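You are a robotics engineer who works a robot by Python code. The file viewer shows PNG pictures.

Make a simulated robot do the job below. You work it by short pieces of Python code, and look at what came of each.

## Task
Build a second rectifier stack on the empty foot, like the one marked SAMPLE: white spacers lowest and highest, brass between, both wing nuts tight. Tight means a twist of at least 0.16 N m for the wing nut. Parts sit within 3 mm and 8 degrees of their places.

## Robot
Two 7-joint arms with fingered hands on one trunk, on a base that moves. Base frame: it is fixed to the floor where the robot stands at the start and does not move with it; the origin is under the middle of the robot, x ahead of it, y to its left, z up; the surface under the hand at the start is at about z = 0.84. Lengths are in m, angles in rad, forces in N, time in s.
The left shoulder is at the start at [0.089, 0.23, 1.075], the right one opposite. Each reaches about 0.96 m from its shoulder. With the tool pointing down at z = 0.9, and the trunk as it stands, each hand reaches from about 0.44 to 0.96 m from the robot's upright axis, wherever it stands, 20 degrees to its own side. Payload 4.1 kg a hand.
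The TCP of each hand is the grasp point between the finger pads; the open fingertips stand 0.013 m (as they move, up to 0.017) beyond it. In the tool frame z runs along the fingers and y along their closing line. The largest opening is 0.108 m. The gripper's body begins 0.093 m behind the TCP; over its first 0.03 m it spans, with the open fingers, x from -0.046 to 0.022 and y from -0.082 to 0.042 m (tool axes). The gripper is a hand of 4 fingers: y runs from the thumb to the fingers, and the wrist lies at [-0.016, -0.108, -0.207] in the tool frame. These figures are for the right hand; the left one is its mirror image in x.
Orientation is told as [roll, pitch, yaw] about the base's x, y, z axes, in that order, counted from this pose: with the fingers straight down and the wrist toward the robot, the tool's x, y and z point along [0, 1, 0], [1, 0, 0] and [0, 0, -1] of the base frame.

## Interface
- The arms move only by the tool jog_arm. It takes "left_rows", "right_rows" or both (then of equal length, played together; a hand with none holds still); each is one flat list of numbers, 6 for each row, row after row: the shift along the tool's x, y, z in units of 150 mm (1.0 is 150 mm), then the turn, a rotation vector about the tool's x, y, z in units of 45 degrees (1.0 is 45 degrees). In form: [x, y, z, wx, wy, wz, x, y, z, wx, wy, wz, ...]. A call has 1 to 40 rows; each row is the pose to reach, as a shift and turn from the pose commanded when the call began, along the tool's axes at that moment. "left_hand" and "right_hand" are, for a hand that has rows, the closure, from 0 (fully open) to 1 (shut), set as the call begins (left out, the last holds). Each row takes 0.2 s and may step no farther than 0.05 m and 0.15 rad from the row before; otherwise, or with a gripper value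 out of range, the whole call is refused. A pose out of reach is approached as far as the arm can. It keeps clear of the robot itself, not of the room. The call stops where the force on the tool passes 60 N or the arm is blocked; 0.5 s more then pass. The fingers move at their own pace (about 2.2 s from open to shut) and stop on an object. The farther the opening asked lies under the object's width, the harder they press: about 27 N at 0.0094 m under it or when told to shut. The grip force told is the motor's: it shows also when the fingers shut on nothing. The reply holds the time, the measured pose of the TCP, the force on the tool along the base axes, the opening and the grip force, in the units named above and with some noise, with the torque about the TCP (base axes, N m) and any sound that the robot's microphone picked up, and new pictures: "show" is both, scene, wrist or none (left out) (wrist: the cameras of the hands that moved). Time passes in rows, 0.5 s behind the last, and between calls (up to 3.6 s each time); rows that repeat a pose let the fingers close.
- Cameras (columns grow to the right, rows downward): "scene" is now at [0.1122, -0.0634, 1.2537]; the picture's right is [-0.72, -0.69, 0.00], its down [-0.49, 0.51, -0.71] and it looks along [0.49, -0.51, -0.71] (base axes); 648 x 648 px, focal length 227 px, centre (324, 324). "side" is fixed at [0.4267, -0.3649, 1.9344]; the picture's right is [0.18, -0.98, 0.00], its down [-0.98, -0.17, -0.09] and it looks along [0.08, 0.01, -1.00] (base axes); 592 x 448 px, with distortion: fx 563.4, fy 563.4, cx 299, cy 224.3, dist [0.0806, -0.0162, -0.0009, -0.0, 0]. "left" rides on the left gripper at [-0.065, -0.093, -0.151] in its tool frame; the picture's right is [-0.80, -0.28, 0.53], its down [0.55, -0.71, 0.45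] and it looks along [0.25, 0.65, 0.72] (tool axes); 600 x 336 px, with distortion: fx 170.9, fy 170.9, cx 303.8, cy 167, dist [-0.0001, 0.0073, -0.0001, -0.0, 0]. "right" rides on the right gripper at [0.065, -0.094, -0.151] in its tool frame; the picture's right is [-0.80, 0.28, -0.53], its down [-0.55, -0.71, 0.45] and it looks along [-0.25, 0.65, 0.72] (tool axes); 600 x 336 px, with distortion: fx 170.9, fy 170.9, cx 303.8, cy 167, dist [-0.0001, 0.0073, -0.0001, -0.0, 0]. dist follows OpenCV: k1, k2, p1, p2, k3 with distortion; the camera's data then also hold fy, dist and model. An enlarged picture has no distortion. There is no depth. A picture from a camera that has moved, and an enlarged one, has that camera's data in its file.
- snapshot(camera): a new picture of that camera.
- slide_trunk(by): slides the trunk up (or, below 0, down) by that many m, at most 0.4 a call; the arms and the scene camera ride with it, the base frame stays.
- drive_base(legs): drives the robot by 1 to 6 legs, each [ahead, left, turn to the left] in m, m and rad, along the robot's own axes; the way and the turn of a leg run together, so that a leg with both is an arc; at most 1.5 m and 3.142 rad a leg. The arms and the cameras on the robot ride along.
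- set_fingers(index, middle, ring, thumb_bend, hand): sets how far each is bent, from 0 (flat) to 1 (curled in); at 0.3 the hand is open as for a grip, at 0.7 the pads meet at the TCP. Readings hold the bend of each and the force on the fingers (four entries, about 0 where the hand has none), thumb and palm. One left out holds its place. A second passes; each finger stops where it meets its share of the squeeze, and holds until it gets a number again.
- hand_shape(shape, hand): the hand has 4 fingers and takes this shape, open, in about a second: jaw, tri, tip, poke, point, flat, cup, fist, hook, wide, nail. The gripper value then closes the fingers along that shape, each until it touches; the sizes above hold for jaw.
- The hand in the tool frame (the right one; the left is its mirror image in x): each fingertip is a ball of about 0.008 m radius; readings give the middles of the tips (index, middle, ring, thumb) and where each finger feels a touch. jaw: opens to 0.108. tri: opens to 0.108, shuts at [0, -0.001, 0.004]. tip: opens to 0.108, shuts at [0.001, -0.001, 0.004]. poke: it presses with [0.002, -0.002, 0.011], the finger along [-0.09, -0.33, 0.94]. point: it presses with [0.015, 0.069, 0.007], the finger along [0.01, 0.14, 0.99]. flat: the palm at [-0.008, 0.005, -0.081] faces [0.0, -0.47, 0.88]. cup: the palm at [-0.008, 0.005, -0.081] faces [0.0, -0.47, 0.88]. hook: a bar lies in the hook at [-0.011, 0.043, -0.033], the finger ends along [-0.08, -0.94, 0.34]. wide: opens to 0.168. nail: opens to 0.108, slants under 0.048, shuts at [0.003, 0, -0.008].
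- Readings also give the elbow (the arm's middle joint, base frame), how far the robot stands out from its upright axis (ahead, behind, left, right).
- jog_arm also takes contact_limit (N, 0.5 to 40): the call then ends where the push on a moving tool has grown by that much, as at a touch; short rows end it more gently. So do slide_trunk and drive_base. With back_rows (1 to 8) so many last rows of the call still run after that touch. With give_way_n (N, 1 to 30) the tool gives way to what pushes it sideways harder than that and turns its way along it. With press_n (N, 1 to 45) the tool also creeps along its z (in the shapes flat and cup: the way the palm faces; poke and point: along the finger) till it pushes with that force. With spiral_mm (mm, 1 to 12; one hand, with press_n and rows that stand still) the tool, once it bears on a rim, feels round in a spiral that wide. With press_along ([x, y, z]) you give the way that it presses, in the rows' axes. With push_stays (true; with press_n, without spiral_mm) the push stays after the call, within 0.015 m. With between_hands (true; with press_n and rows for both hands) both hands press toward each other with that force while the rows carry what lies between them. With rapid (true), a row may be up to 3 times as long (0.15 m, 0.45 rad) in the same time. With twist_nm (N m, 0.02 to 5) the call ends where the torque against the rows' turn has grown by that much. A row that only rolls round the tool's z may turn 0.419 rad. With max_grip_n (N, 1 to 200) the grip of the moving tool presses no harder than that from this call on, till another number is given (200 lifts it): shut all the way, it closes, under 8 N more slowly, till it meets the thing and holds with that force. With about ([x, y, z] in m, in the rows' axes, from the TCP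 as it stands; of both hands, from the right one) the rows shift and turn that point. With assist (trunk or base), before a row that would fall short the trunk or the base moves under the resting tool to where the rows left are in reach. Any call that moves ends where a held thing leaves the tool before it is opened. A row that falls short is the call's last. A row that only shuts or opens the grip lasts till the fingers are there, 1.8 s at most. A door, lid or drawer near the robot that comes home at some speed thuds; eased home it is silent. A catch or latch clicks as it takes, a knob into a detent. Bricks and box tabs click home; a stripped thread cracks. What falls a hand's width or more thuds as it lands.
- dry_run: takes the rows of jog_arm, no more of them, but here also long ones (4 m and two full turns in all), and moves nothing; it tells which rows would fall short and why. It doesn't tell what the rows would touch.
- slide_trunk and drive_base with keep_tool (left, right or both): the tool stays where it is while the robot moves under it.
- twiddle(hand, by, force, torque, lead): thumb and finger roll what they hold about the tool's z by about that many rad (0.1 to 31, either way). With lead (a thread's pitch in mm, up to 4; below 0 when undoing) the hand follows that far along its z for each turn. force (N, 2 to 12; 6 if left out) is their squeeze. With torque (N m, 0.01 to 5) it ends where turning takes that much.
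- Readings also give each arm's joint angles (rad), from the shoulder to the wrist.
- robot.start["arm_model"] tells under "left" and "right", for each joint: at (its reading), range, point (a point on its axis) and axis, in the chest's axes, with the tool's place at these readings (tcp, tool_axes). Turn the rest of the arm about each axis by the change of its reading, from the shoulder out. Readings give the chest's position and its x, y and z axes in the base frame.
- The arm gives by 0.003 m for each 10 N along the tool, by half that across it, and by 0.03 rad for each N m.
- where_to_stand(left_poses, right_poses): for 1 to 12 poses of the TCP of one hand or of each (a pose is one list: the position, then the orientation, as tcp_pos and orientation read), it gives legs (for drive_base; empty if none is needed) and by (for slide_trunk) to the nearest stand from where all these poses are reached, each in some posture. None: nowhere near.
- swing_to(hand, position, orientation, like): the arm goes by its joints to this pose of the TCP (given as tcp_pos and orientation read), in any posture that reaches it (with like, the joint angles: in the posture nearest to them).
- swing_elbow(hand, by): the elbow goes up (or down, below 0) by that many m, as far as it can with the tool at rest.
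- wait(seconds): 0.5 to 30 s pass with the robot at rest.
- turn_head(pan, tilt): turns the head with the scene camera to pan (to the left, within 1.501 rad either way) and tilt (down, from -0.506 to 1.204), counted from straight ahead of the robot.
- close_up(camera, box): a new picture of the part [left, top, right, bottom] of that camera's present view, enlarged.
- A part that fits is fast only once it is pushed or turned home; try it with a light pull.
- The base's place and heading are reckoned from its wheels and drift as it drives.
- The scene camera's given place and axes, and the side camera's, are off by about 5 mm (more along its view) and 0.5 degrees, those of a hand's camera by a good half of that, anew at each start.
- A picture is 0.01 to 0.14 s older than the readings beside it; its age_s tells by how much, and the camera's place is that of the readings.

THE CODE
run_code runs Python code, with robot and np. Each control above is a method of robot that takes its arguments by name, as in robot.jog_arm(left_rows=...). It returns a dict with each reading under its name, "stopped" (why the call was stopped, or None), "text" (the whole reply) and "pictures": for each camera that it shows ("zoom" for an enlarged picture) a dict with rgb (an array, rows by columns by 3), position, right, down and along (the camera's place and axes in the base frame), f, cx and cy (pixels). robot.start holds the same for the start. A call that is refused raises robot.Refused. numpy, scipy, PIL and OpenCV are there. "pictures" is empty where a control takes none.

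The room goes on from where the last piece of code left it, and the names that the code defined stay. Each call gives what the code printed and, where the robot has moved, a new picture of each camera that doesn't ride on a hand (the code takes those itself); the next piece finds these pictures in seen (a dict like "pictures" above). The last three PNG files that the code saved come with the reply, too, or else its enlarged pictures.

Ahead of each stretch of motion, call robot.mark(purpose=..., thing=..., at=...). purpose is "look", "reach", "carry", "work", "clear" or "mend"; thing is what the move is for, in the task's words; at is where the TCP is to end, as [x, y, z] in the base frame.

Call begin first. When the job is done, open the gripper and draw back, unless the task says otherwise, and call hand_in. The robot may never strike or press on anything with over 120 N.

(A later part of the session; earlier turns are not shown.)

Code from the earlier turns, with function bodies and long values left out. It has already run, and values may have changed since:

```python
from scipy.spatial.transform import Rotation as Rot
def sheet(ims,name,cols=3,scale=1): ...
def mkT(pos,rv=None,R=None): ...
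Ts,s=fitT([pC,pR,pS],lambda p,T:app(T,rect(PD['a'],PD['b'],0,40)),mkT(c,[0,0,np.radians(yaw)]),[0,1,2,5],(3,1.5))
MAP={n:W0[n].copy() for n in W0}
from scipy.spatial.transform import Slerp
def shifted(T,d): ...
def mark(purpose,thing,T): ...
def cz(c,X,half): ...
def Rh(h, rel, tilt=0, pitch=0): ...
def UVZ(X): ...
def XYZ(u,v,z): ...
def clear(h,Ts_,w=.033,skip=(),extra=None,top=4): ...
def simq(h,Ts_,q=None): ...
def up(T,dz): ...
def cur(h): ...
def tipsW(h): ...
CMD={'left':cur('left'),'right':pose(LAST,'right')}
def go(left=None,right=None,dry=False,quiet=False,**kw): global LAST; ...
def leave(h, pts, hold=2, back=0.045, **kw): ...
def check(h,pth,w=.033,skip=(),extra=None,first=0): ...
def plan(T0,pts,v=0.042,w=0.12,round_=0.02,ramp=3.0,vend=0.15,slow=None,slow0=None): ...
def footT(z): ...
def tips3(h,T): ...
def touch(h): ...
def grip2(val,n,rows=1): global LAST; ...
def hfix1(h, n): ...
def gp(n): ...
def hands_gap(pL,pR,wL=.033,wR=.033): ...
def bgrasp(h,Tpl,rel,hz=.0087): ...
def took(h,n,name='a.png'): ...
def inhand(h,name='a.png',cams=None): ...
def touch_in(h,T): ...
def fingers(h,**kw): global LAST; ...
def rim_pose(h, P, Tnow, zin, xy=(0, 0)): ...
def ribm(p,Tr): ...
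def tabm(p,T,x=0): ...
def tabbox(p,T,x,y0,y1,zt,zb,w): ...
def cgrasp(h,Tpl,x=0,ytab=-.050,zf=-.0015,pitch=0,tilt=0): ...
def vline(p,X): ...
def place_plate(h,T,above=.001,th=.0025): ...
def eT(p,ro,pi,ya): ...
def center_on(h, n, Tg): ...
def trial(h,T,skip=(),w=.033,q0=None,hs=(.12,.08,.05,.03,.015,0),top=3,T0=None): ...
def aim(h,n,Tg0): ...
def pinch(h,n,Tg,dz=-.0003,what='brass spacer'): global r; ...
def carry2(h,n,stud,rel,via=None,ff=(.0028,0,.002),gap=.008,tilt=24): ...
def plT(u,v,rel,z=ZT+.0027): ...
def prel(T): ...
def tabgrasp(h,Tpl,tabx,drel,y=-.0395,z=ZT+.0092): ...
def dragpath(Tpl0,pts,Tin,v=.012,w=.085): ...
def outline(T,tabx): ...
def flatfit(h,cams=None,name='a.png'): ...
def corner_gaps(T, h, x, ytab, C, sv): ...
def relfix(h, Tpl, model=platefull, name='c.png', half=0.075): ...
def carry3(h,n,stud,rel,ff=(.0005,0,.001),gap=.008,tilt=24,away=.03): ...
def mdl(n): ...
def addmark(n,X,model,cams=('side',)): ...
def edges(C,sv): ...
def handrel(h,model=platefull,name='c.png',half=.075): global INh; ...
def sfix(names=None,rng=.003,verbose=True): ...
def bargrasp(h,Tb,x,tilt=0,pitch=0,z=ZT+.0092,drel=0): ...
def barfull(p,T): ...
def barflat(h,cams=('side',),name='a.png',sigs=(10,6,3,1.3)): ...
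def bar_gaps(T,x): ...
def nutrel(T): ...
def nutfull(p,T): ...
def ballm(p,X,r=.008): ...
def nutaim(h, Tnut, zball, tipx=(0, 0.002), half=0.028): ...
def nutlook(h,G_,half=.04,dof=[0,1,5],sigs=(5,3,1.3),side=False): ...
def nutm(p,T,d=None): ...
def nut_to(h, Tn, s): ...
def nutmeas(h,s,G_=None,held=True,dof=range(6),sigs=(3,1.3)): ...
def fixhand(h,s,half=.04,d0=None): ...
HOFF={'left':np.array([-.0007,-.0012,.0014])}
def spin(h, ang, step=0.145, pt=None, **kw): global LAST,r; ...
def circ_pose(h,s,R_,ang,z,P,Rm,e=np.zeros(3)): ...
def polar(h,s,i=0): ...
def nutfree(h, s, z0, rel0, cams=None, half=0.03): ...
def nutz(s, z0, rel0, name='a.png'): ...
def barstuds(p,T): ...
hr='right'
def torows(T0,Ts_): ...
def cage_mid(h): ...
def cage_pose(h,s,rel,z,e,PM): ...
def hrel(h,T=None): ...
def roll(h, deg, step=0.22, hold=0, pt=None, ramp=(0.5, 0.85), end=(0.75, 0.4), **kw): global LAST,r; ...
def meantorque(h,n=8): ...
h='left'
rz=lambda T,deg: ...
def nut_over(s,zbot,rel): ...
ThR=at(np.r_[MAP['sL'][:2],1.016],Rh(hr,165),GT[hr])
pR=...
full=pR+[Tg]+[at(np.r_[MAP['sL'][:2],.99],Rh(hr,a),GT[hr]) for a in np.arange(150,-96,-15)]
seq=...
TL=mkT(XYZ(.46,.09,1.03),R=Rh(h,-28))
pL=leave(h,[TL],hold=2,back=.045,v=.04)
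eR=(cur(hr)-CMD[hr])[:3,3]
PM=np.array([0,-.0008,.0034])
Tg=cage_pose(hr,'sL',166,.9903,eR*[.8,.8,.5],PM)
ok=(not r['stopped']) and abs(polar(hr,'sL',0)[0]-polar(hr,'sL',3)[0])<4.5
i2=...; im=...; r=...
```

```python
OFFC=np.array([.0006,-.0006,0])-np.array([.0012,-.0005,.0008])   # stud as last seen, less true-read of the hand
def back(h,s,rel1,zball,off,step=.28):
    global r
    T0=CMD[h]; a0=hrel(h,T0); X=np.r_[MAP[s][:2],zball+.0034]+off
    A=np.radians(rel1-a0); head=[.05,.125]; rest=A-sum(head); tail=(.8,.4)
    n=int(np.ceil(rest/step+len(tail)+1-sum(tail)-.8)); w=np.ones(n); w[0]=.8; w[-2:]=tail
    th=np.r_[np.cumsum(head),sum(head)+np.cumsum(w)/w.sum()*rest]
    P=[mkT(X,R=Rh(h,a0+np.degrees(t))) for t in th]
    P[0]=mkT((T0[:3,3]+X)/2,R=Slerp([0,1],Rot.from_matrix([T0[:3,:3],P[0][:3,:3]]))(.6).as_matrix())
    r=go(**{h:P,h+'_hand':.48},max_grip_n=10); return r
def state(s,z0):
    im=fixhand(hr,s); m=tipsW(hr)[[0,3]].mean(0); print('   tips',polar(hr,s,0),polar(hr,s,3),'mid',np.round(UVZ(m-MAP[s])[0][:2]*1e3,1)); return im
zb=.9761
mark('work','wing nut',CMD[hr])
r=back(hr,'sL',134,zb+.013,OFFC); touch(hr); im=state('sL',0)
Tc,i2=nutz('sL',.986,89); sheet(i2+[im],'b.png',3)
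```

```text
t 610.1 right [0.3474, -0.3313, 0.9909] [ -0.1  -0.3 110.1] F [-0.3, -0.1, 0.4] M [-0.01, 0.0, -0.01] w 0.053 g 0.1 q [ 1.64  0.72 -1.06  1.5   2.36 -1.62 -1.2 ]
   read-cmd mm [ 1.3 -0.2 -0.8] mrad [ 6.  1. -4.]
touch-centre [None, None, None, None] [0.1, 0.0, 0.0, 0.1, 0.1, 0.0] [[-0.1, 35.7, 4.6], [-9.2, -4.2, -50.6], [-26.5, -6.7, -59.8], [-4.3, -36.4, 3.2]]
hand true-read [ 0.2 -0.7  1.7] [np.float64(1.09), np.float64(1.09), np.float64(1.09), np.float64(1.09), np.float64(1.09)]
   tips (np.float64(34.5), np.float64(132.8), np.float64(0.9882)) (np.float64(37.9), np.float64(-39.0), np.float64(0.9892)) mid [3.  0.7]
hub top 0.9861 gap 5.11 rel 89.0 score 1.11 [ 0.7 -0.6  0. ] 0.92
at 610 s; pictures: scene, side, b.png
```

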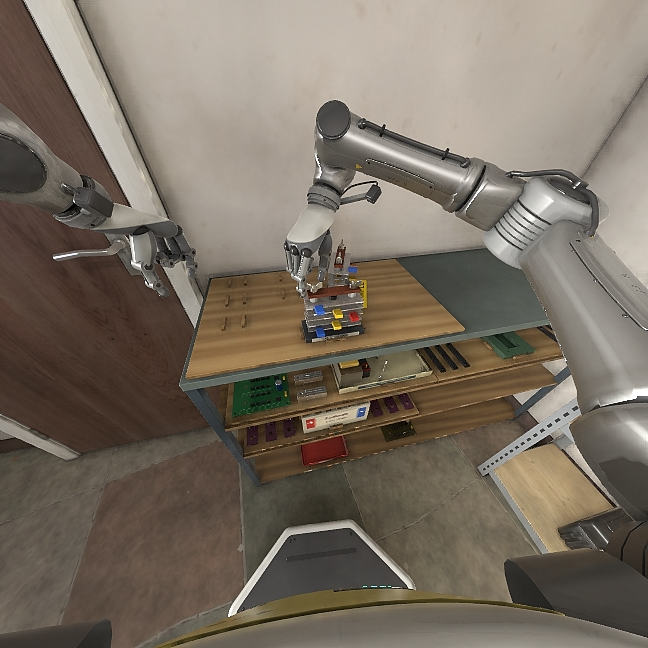

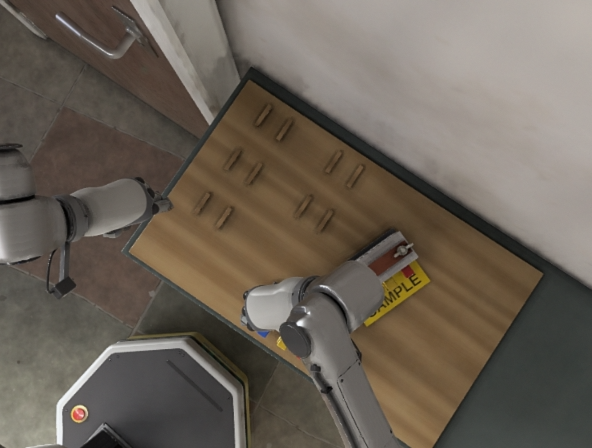

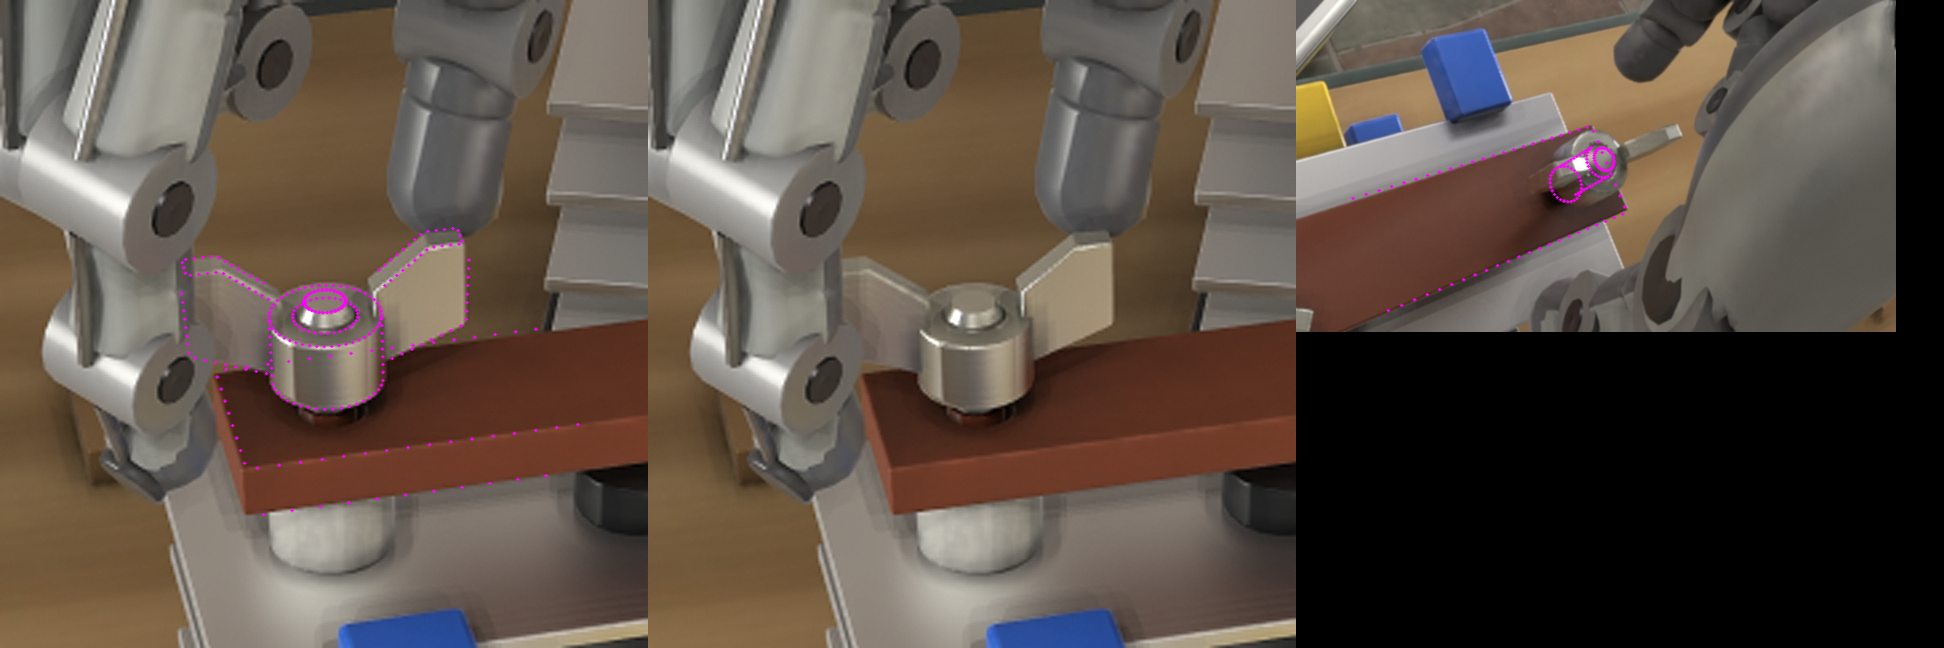

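```python
def fwd(s,end,z0,tw=.14):
    global r,Tc
    r=roll(hr,hrel(hr)-end,step=.24,ramp=(.15,.35,.65,.9),give_way_n=2,twist_nm=tw,right_hand=.83)
    im=state(s,0); Tc,i2=nutz(s,z0,hrel(hr)-29); return i2+[im]
ims=fwd('sL',-63,.9855); sheet(ims,'b.png',3)
```

```text
t 614.7 right [0.3478, -0.3329, 0.9927] [  1.5   1.1 -86.5] F [-3.1, 0.0, 0.3] M [0.0, -0.02, 0.01] w 0.0147 g 0.1 q [ 2.04  0.66 -1.54  1.98  1.7  -1.8   2.63]
  STOPPED stopped in row 18 (right hand): the held thing left the tool; the commanded pose is now the measured one
touch-centre [None, None, None, [6.3, 3.8, -0.2]] [0.0, 0.0, 0.0, 0.1, 1.2, 0.0] [[-0.7, 16.7, 4.6], [-10.6, -4.1, -52.4], [-26.5, -6.7, -59.8], [-1.0, -18.0, 3.5]]
   rel -62.8 []
hand true-read [0.5 0.5 0.3] [np.float64(0.86), np.float64(0.86), np.float64(0.86), np.float64(0.86), np.float64(0.86)]
   tips (np.float64(18.0), np.float64(-60.0), np.float64(0.9881)) (np.float64(16.7), np.float64(115.3), np.float64(0.9898)) mid [ 0.9 -0.3]
hub top 0.9854 gap 4.38 rel 81.8 score 0.99 [ 0.8 -0.9  0. ] 0.91
at 615 s; pictures: scene, side, b.png
```

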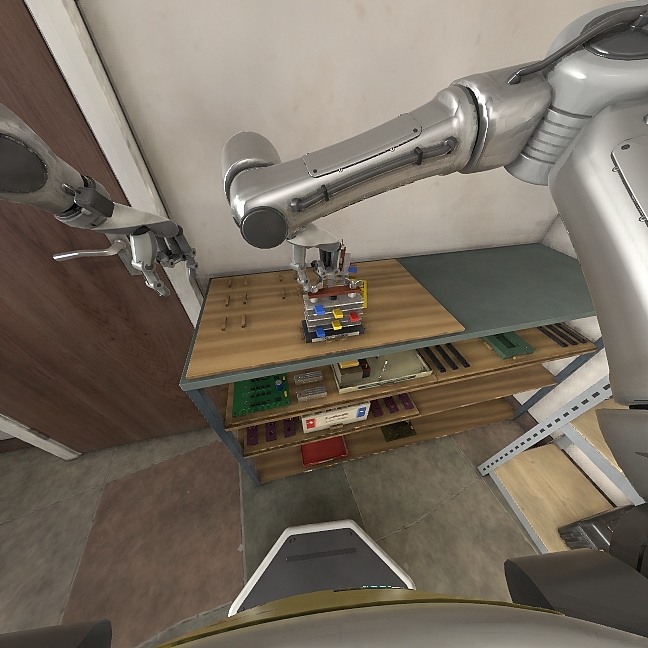

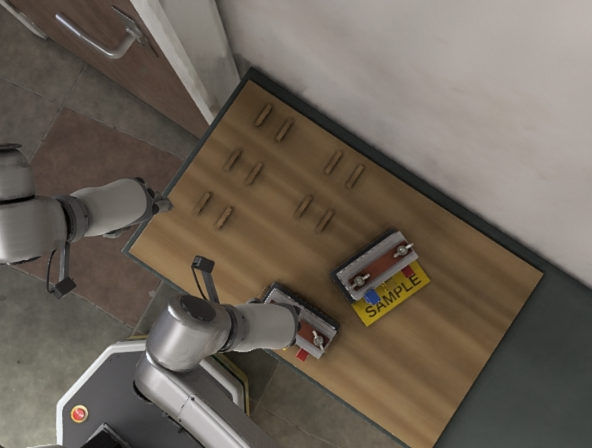

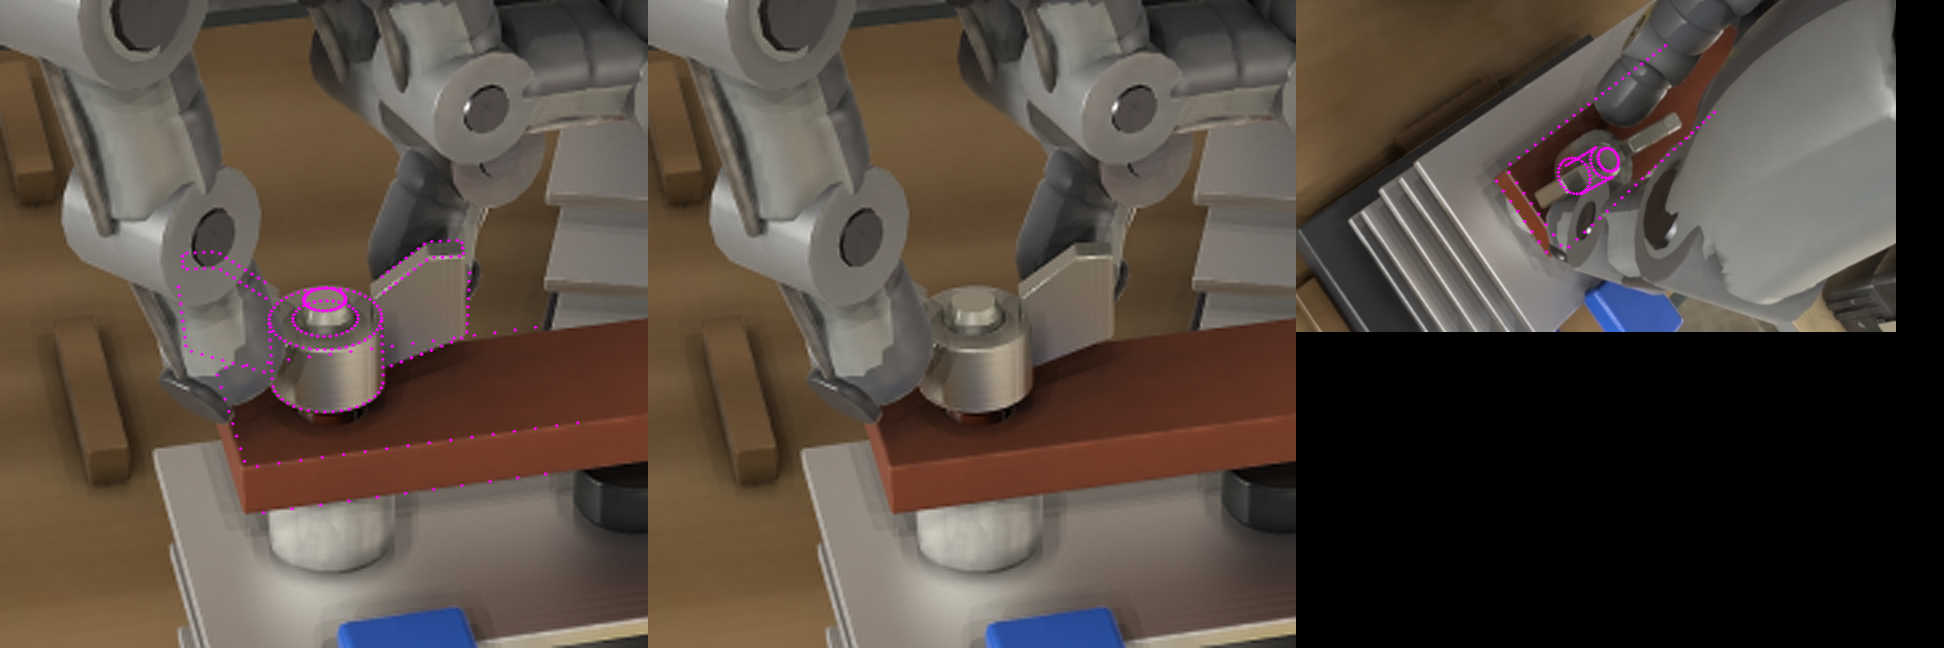

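```python
tot=528.1; OFFC=OFFC+np.array([-.0005,.0002,0]); allims=[]
for i in range(4):
    w0=nutrel(Tc); z0=Tc[2,3]
    r=back(hr,'sL',w0+46,z0-.010+.0132,OFFC)
    if r['stopped']: break
    ims=fwd('sL',-63,z0-.0006); allims.append(ims[0])
    d=(w0-nutrel(Tc)+90)%180+90; tot+=d; print('== stroke',i,'turn',round(d,1),'sank',round((z0-Tc[2,3])*1e3,2),'total',round(tot))
    if hrel(hr)>-55 or not .3<(z0-Tc[2,3])*1e3<1.0: break
sheet(allims,'b.png',4,.75)
```

```text
t 618.1 right [0.3453, -0.3304, 0.9895] [ -0.2   0.1 104. ] F [-0.9, -0.9, -0.4] M [0.03, -0.03, 0.01] w 0.0545 g 0.2 q [ 1.62  0.75 -1.04  1.57  2.33 -1.55 -1.09]
   read-cmd mm [-0.3  0.5 -1.7] mrad [-1. -4. -2.]
t 622.0 right [0.3461, -0.3332, 0.9897] [  1.2   1.4 -86.3] F [0.7, 0.4, 0.0] M [0.01, -0.04, 0.03] w 0.0159 g 1.6 q [ 2.    0.66 -1.49  1.99  1.68 -1.84  2.64]
touch-centre [[-3.1, -4.3, 0.1], None, None, [5.3, 4.4, 0.3]] [1.2, 0.0, 0.0, 0.0, 1.7, 0.2] [[0.4, 14.4, 3.9], [-8.9, -3.7, -56.0], [-27.0, -6.5, -63.5], [0.4, -17.1, 2.8]]
   rel -62.7 []
hand true-read [ 0.4  0.3 -0.6] [np.float64(1.0), np.float64(1.0), np.float64(1.0), np.float64(1.0), np.float64(1.0)]
   tips (np.float64(16.1), np.float64(-62.4), np.float64(0.9848)) (np.float64(15.4), np.float64(117.0), np.float64(0.9867)) mid [ 0.2 -0.3]
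hub top 0.9845 gap 3.48 rel 86.5 score 0.94 [ 0.2 -0.2  0. ] 1.17
== stroke 0 turn 175.2 sank 0.89 total 703
t 625.5 right [0.3455, -0.3307, 0.9901] [ -0.4   0.1 108.9] F [-0.6, -0.2, -0.8] M [0.01, -0.04, -0.03] w 0.055 g 0.0 q [ 1.61  0.72 -1.01  1.54  2.32 -1.62 -1.15]
   read-cmd mm [-0.1  0.2 -0.2] mrad [ 0. -7.  0.]
t 629.6 right [0.3455, -0.3322, 0.9897] [  1.8   1.4 -86.7] F [-0.2, 0.2, -0.3] M [0.01, -0.04, 0.02] w 0.017 g 0.4 q [ 1.96  0.66 -1.45  1.99  1.66 -1.88  2.65]
touch-centre [[-5.5, -3.0, -0.7], None, None, [7.2, 4.9, 0.6]] [0.8, 0.0, 0.1, 0.0, 1.4, 0.1] [[0.8, 14.3, 3.8], [-9.1, -3.6, -53.6], [-27.0, -7.4, -62.8], [-1.1, -18.6, 2.6]]
   rel -63.1 []
hand true-read [ 0.9 -0.8 -0.6] [np.float64(1.03), np.float64(1.03), np.float64(1.03), np.float64(1.03), np.float64(1.03)]
   tips (np.float64(16.2), np.float64(-61.5), np.float64(0.985)) (np.float64(16.8), np.float64(121.9), np.float64(0.987)) mid [-0.6  0. ]
hub top 0.9842 gap 3.22 rel 85.2 score 0.92 [ 0.8 -0.4  0. ] 1.16
== stroke 1 turn 181.3 sank 0.26 total 885
at 630 s; pictures: scene, side, b.png
```

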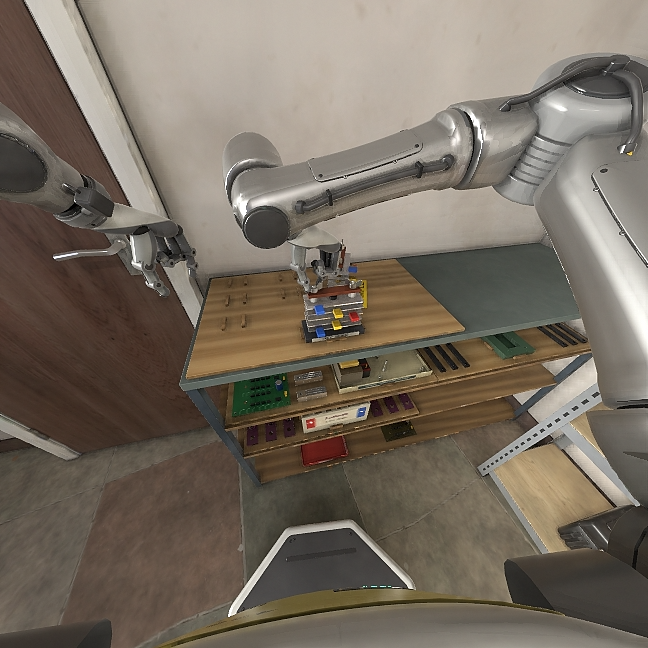

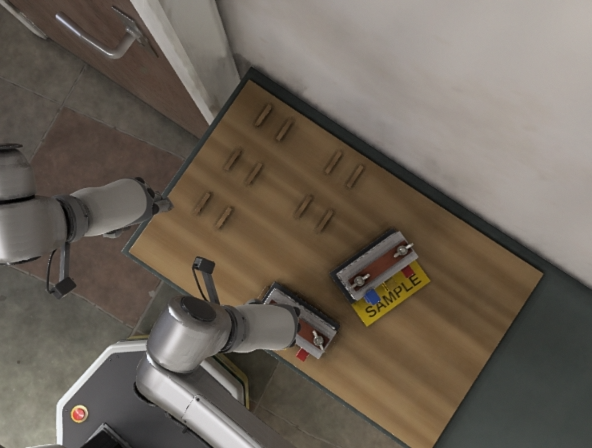

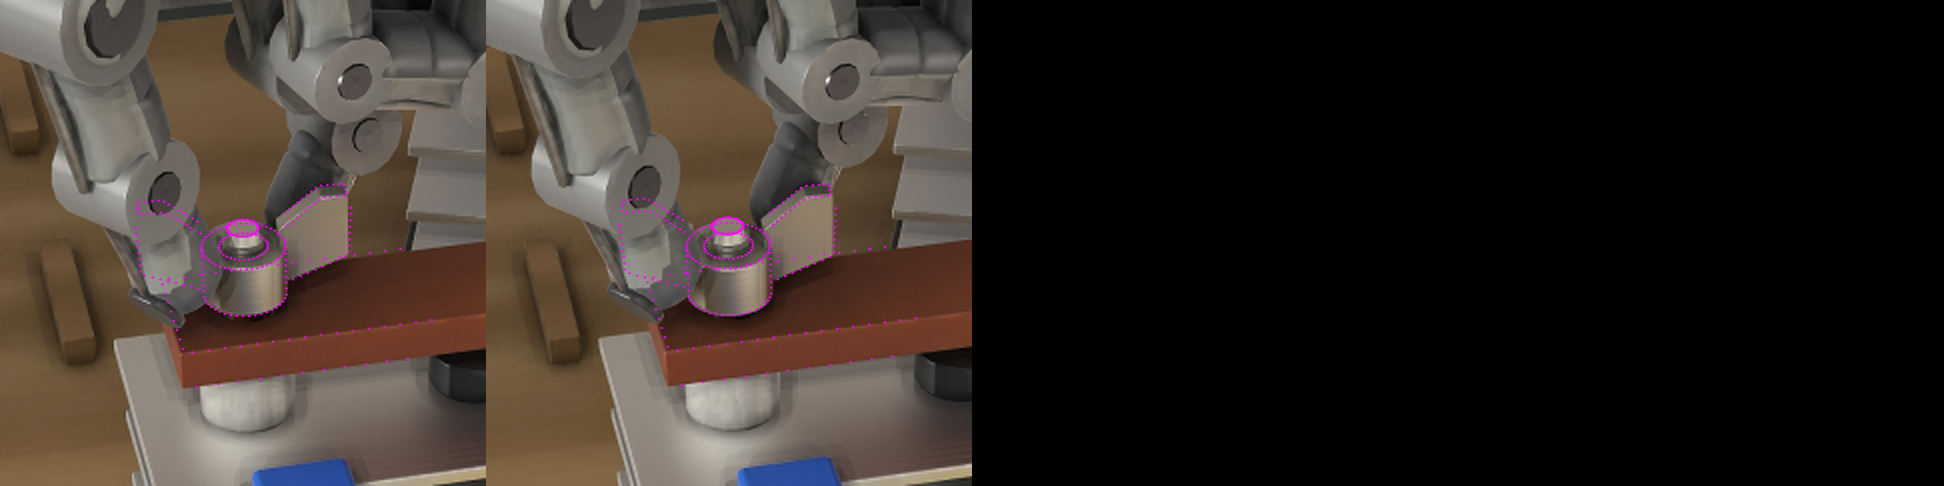

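```python
allims=[]
for i in range(2):
    w0=nutrel(Tc); z0=Tc[2,3]
    r=back(hr,'sL',w0+46,.9873,OFFC)
    if r['stopped']: break
    ims=fwd('sL',-63,z0-.0006); allims.append(ims[0])
    d=(w0-nutrel(Tc)+90)%180+90; tot+=d; print('== stroke',i,'turn',round(d,1),'sank',round((z0-Tc[2,3])*1e3,2),'total',round(tot))
    if hrel(hr)>-55 or not .15<(z0-Tc[2,3])*1e3<1.1: break
sheet(allims,'b.png',2,1); print([l for l in r['text'].split('\n') if 'allow' in l])
```

```text
t 633.0 right [0.3469, -0.3304, 0.9909] [ -0.1   0.3 107.6] F [0.6, -0.7, -0.6] M [0.05, -0.01, -0.01] w 0.0547 g 0.0 q [ 1.61  0.72 -1.02  1.54  2.32 -1.61 -1.13]
   read-cmd mm [1.3 0.5 1. ] mrad [-4. -3.  0.]
t 636.8 right [0.3445, -0.3326, 0.9927] [  1.3   1.1 -86.6] F [-1.8, 0.7, 0.4] M [0.02, 0.0, 0.07] w 0.0148 g 0.5 q [ 1.98  0.66 -1.46  1.99  1.67 -1.88  2.64]
touch-centre [[-4.3, -3.1, -0.9], None, None, [5.3, 3.3, 0.4]] [0.5, 0.1, 0.0, 0.0, 2.0, 0.1] [[0.1, 15.1, 4.7], [-9.0, -4.0, -53.3], [-26.4, -7.2, -61.4], [0.0, -16.5, 3.0]]
   rel -62.9 []
hand true-read [ 1.7 -0.3 -1.1] [np.float64(0.72), np.float64(0.74), np.float64(0.91), np.float64(0.72), np.float64(0.91)]
   tips (np.float64(16.9), np.float64(-64.3), np.float64(0.9866)) (np.float64(14.7), np.float64(119.2), np.float64(0.9889)) mid [ 0.1 -1.2]
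hub top 0.9836 gap 2.57 rel 85.7 score 0.96 [ 0.9 -0.4  0. ] 1.15
== stroke 0 turn 179.5 sank 0.65 total 1064
t 640.3 right [0.3478, -0.3321, 0.99] [ -0.3  -0.1 108.3] F [0.1, -0.5, -0.4] M [0.0, -0.01, -0.01] w 0.0523 g 0.0 q [ 1.63  0.73 -1.05  1.52  2.34 -1.6  -1.16]
   read-cmd mm [ 2.2 -1.2  0.1] mrad [ 3. -4.  4.]
t 644.0 right [0.3462, -0.333, 0.9891] [  1.8   1.3 -67.6] F [0.1, -0.7, -0.2] M [0.02, 0.02, -0.01] w 0.0176 g 0.0 q [ 1.97  0.74 -1.49  2.11  1.51 -1.73  2.38]
  STOPPED stopped in row 17 (right hand): the held thing left the tool; the commanded pose is now the measured one
touch-centre [None, None, None, None] [0.1, 0.1, 0.1, 0.0, 0.0, 0.0] [[0.1, 18.0, 3.8], [-8.1, -4.3, -51.7], [-26.9, -6.7, -59.8], [-1.0, -17.9, 3.5]]
   rel -44.0 []
hand true-read [ 1.3 -0.5 -0.1] [np.float64(1.04), np.float64(0.83), np.float64(1.04), np.float64(1.04), np.float64(1.04)]
   tips (np.float64(20.4), np.float64(-44.0), np.float64(0.9848)) (np.float64(15.5), np.float64(140.1), np.float64(0.9859)) mid [ 1.4 -2.1]
hub top 0.9828 gap 1.83 rel 95.6 score 0.89 [ 0.7 -0.4  0. ] 1.06
== stroke 1 turn 170.1 sank 0.74 total 1234
["right joints allow a turn about the tool's z of: [1.571, -5.061]"]
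at 644 s; pictures: scene, side, b.png
```

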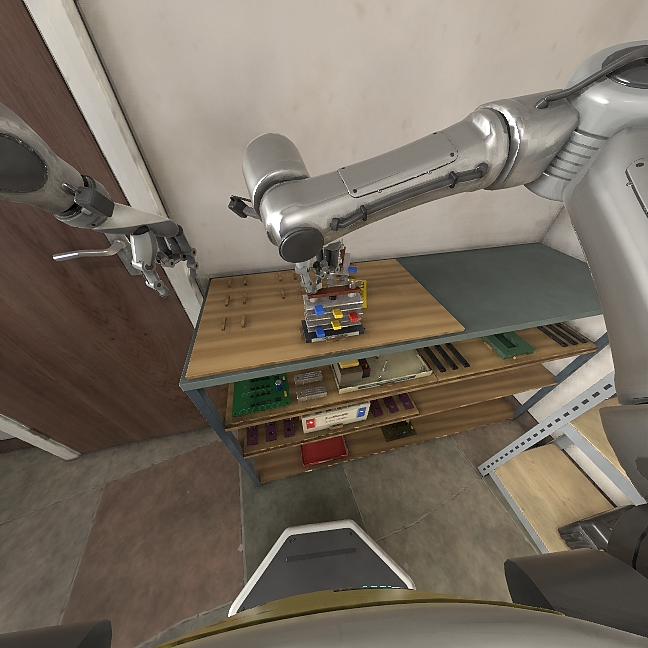

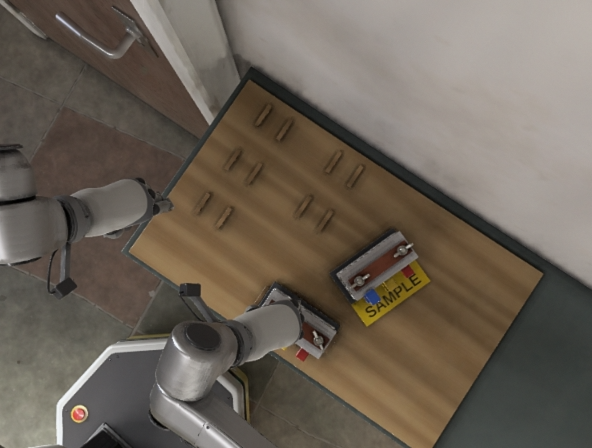

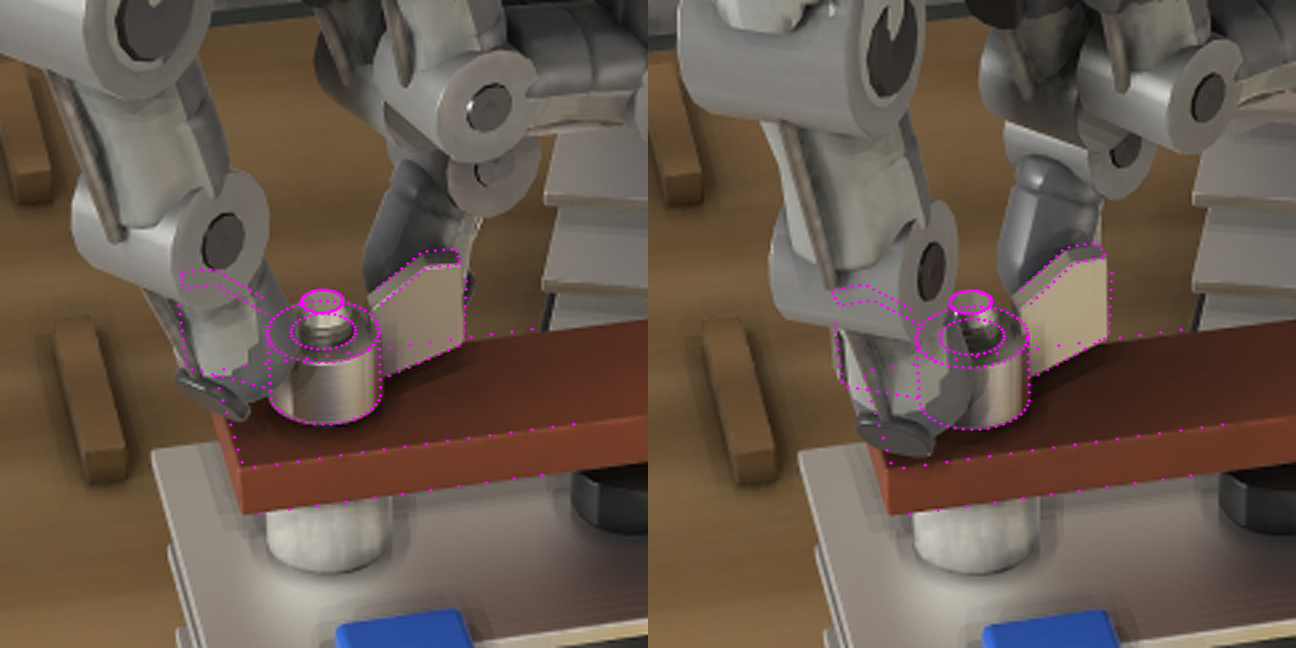

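```python
w0=nutrel(Tc); z0=Tc[2,3]
r=back(hr,'sL',w0+46,.9873,OFFC+[-.0006,.0005,0])
ims=fwd('sL',-66,z0-.0006,tw=.12)
d=(w0-nutrel(Tc)+90)%180+90; tot+=d; print('turn',round(d,1),'sank',round((z0-Tc[2,3])*1e3,2),'total',round(tot))
sheet(ims,'b.png',3,1); print([l for l in r['text'].split('\n') if 'allow' in l])
```

```text
t 647.3 right [0.3436, -0.3307, 0.9905] [ -0.2  -0.1 118.1] F [-1.0, -0.2, -1.2] M [-0.02, 0.02, -0.01] w 0.057 g 0.0 q [ 1.62  0.67 -1.    1.47  2.34 -1.74 -1.27]
   read-cmd mm [-1.4 -0.3  0.6] mrad [ 4. -3.  2.]
t 651.7 right [0.346, -0.3316, 0.9903] [  1.7   1.3 -88.8] F [0.0, -0.2, -0.1] M [0.0, 0.02, 0.16] w 0.0169 g 0.5 q [ 1.96  0.65 -1.45  1.98  1.68 -1.9   2.68]
  STOPPED stopped in row 18 (right hand): the torque grew by the amount asked; the commanded pose is now the measured one
touch-centre [[-5.8, -3.0, 1.6], None, None, [5.8, 3.5, -0.1]] [4.5, 0.0, 0.0, 0.0, 4.8, 0.0] [[1.1, 14.8, 2.9], [-10.1, -3.3, -52.7], [-26.5, -7.7, -61.6], [-0.8, -18.4, 2.7]]
   rel -65.1 []
hand true-read [ 0.9 -0.2 -0. ] [np.float64(1.0), np.float64(1.0), np.float64(1.0), np.float64(1.0), np.float64(1.0)]
   tips (np.float64(15.5), np.float64(-60.2), np.float64(0.9871)) (np.float64(17.8), np.float64(116.7), np.float64(0.988)) mid [-0.1  1.2]
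hub top 0.9822 gap 1.24 rel 88.6 score 0.98 [ 0.9 -0.3  0. ] 1.18
turn 187.0 sank 0.6 total 1421
["right joints allow a turn about the tool's z of: [1.222, -5.411]"]
at 652 s; pictures: scene, side, b.png
```

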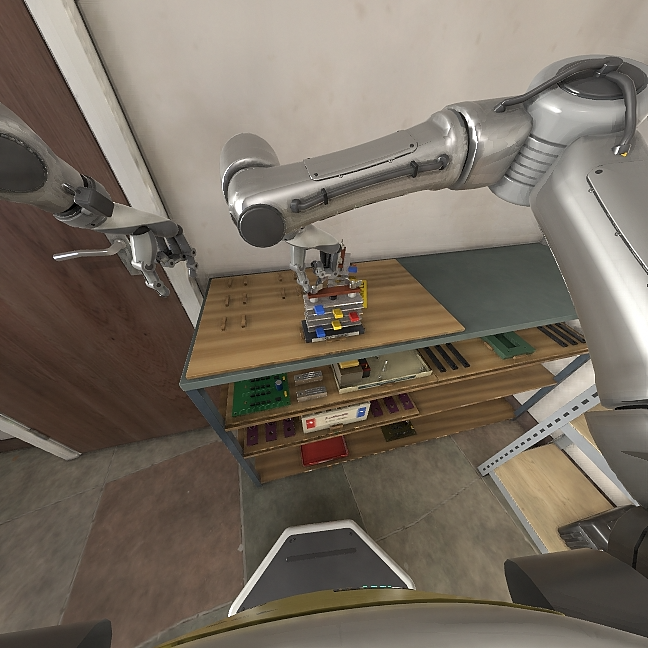

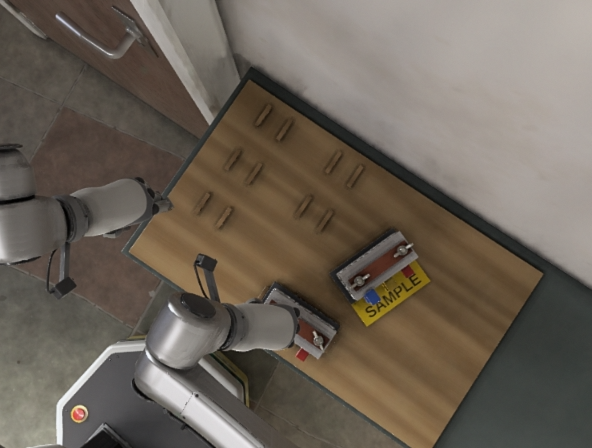

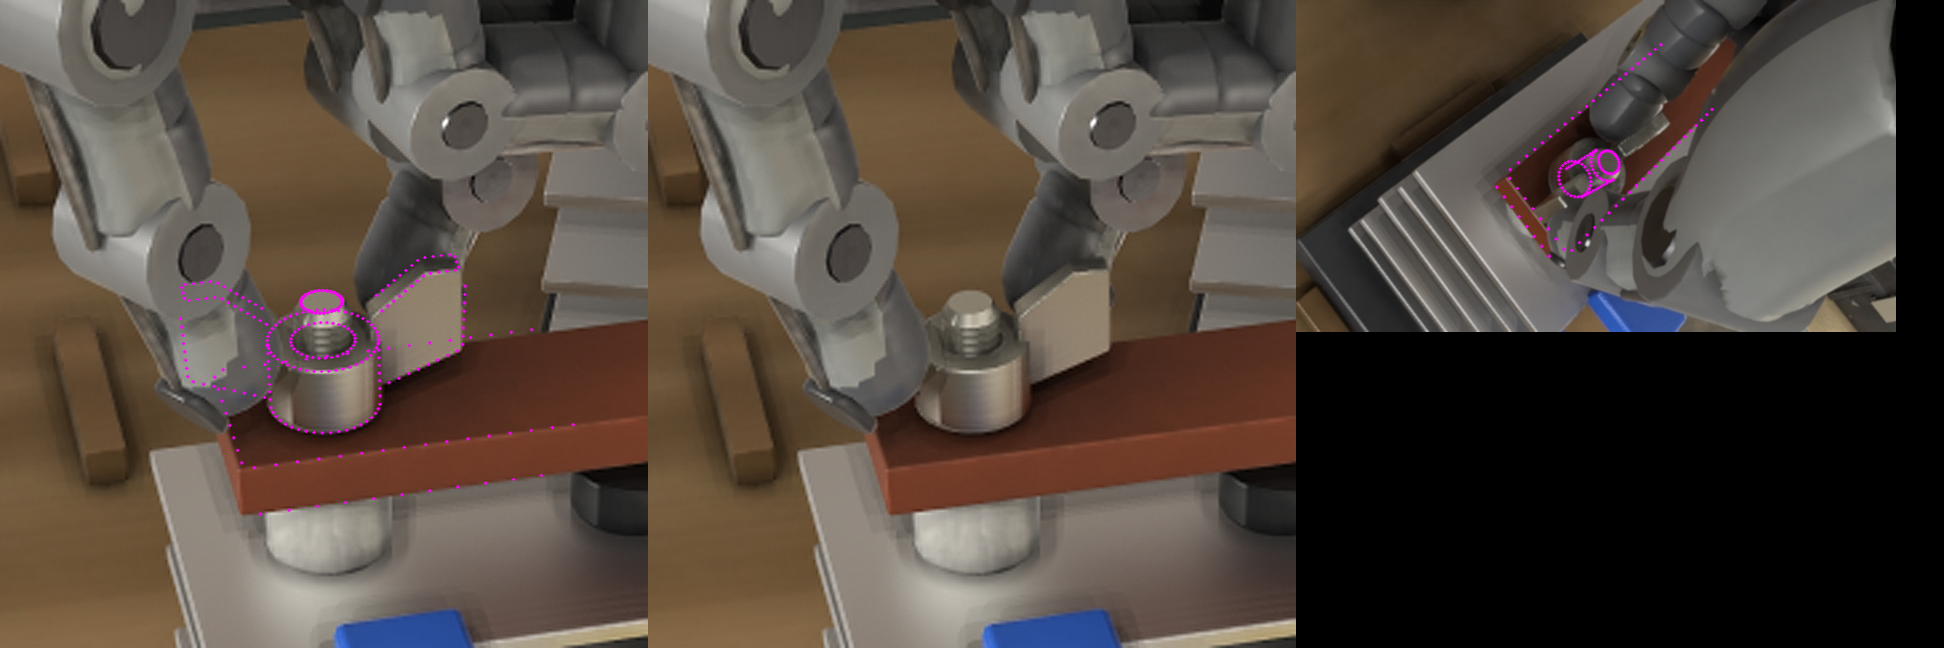

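```python
r=roll(hr,26,step=.05,hold=1,ramp=(.6,),end=(.6,),twist_nm=.19)
im=state('sL',0); Tc,i2=nutz('sL',.982,hrel(hr)-22); sheet(i2+[im],'b.png',3)
```

```text
t 655.1 right [0.3463, -0.3334, 0.9893] [   0.9    1.9 -112.9] F [-0.7, -0.8, 0.3] M [-0.02, -0.03, 0.28] w 0.0177 g 0.5 q [ 2.22  0.55 -1.75  1.78  2.05 -1.74  2.88]
  STOPPED stopped in row 11 (right hand): the torque grew by the amount asked; the commanded pose is now the measured one
touch-centre [[-4.6, -1.4, 0.9], None, None, [5.7, 3.4, 0.4]] [9.3, 0.0, 0.0, 0.1, 9.4, 0.1] [[1.7, 14.3, 3.6], [-9.8, -3.9, -52.0], [-26.8, -8.2, -61.6], [-0.5, -20.0, 3.8]]
   rel -89.2 []
hand true-read [-2.   1.1  0.6] [np.float64(0.76), np.float64(0.76), np.float64(0.76), np.float64(0.76), np.float64(0.76)]
   tips (np.float64(16.2), np.float64(-89.2), np.float64(0.9858)) (np.float64(18.2), np.float64(97.6), np.float64(0.9867)) mid [-1.1  0.9]
hub top 0.9823 gap 1.26 rel 68.1 score 1.17 [ 0.9 -0.3  0. ] 1.26
at 655 s; pictures: scene, side, b.png
```

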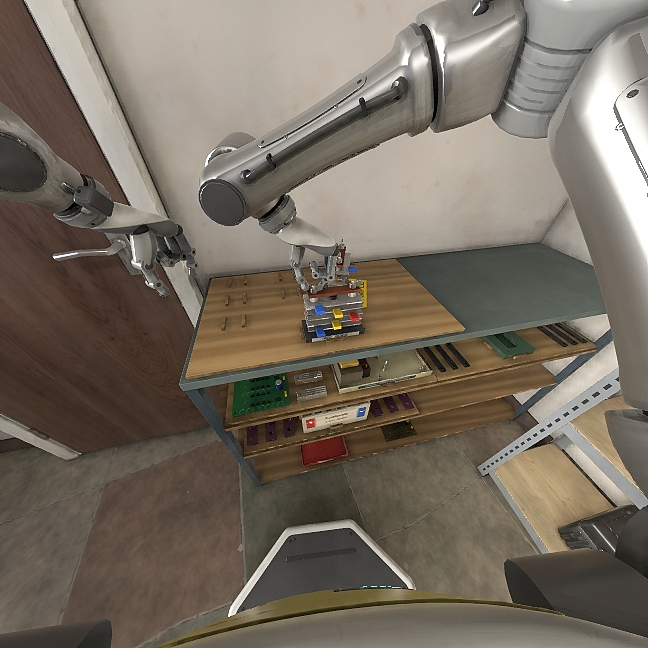

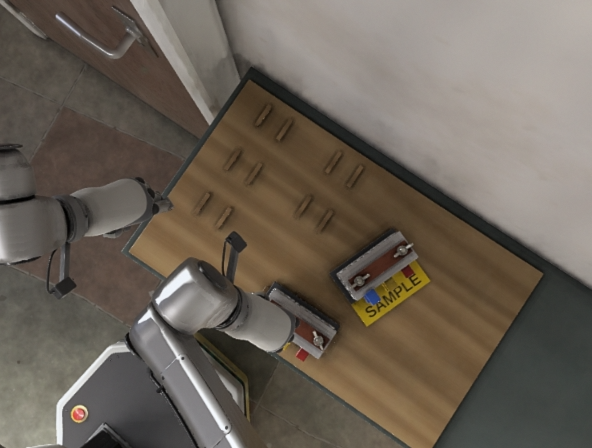

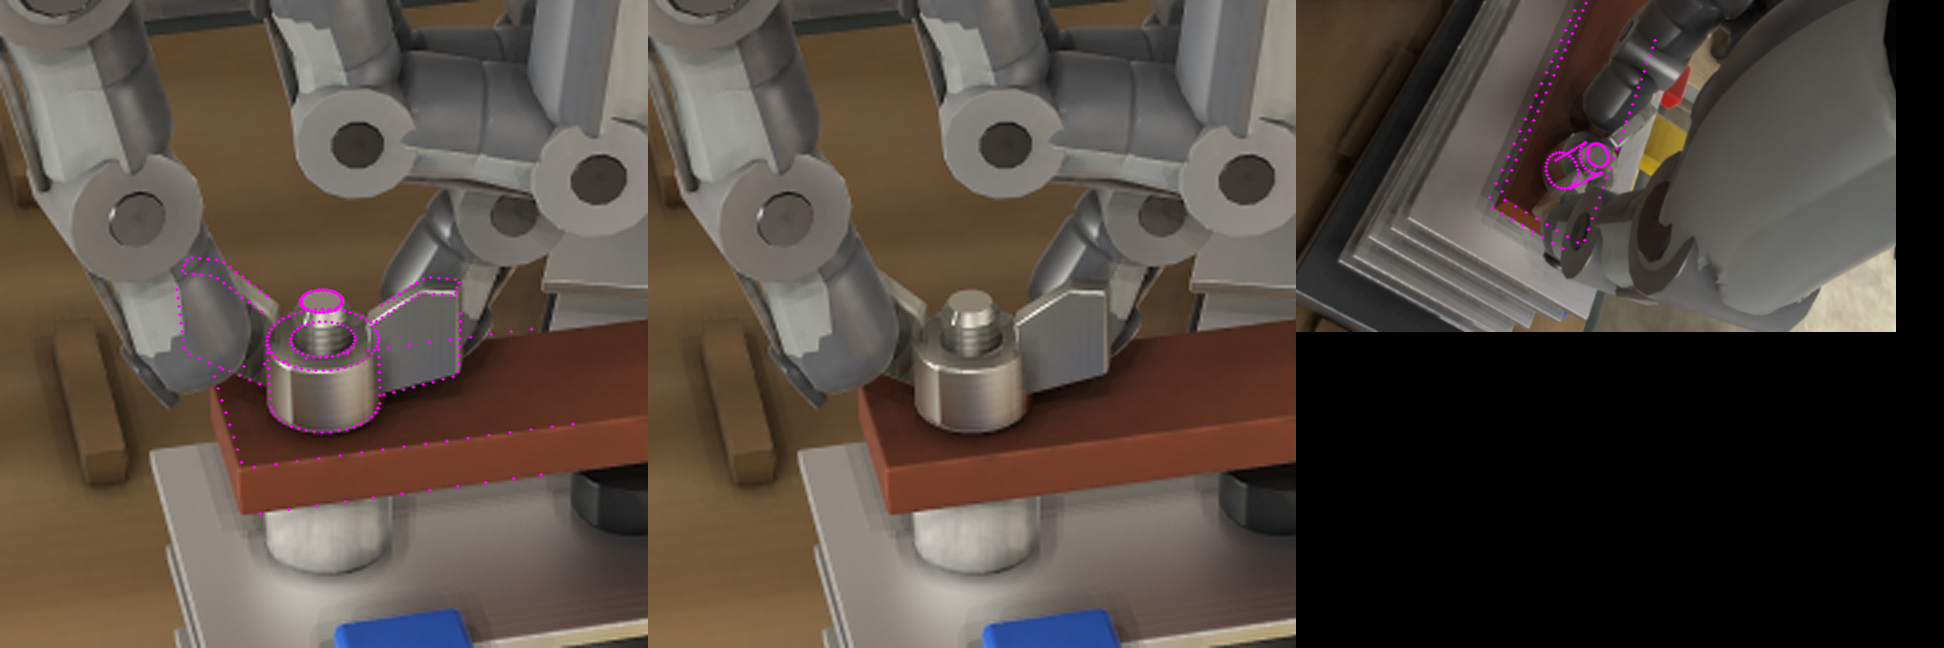

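```python
T0=CMD[hr]; TR=mkT(XYZ(.42,-.45,1.06),R=Rh(hr,-40))
pR=[rz(T0,6),rz(T0,12)]+plan(rz(T0,12),[up(rz(T0,18),.045),up(shifted(rz(T0,25),XYZ(-.005,-.06,0)),.07),TR],v=.04,w=.14,slow0=(.015,.012))
check(hr,pR,.055,first=5); print(hands_gap([CMD['left']]*2,pR,.055,.055))
mark('clear','wing nut',TR)
r=go(right=pR,right_hand=.5); print(r['stopped']); print([l for l in r['text'].split('\n') if any(w in l for w in('sound','hear','thud','crack'))])
sfix(['sL','sR','sS'],verbose=False)
TnL,iL=nutz('sL',.982,68); TnR,iR=nutz('sR',.982,59)
ps=[cz('scene',footT(.925)[:3,3],.095),cz('scene',Ts[:3,3]+[0,0,-.02],.095),cz('side',(footT(.95)[:3,3]+Ts[:3,3])/2,.15)]
sheet(ps,'a.png',3); sheet([iL[1],iR[1]],'b.png',2)
```

```text
right 14 q [ 2.15  1.46 -1.78  2.26  1.45 -1.49  1.74] margin 0.18(j7) err 0.0000 dq 0.14 elb [ 0.07 -0.62  1.27]
    [('sL', (49.1, 0)), ('sR', (49.4, 0)), ('stack', (82.7, 0)), ('sample', (95.4, 0)), ('foot', (168.3, 0))]
(84, 1)
t 658.8 right [0.2018, -0.5786, 1.062] [  0.3  -0.2 -64.2] F [1.1, 0.0, 0.4] M [0.02, 0.0, 0.04] w 0.0535 g 0.1 q [ 2.18  1.46 -1.8   2.26  1.46 -1.5   1.76]
   read-cmd mm [-2.6  2.   2. ] mrad [-0. -6. -9.]
None
[]
hub top 0.9822 gap 1.25 rel 69.4 score 1.30 [ 0.6 -0.1  0. ] 1.2
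hub top 0.9822 gap 1.18 rel 59.8 score 1.33 [0.1 0.1 0. ] 1.29
at 659 s; pictures: scene, side, a.png, b.png
```

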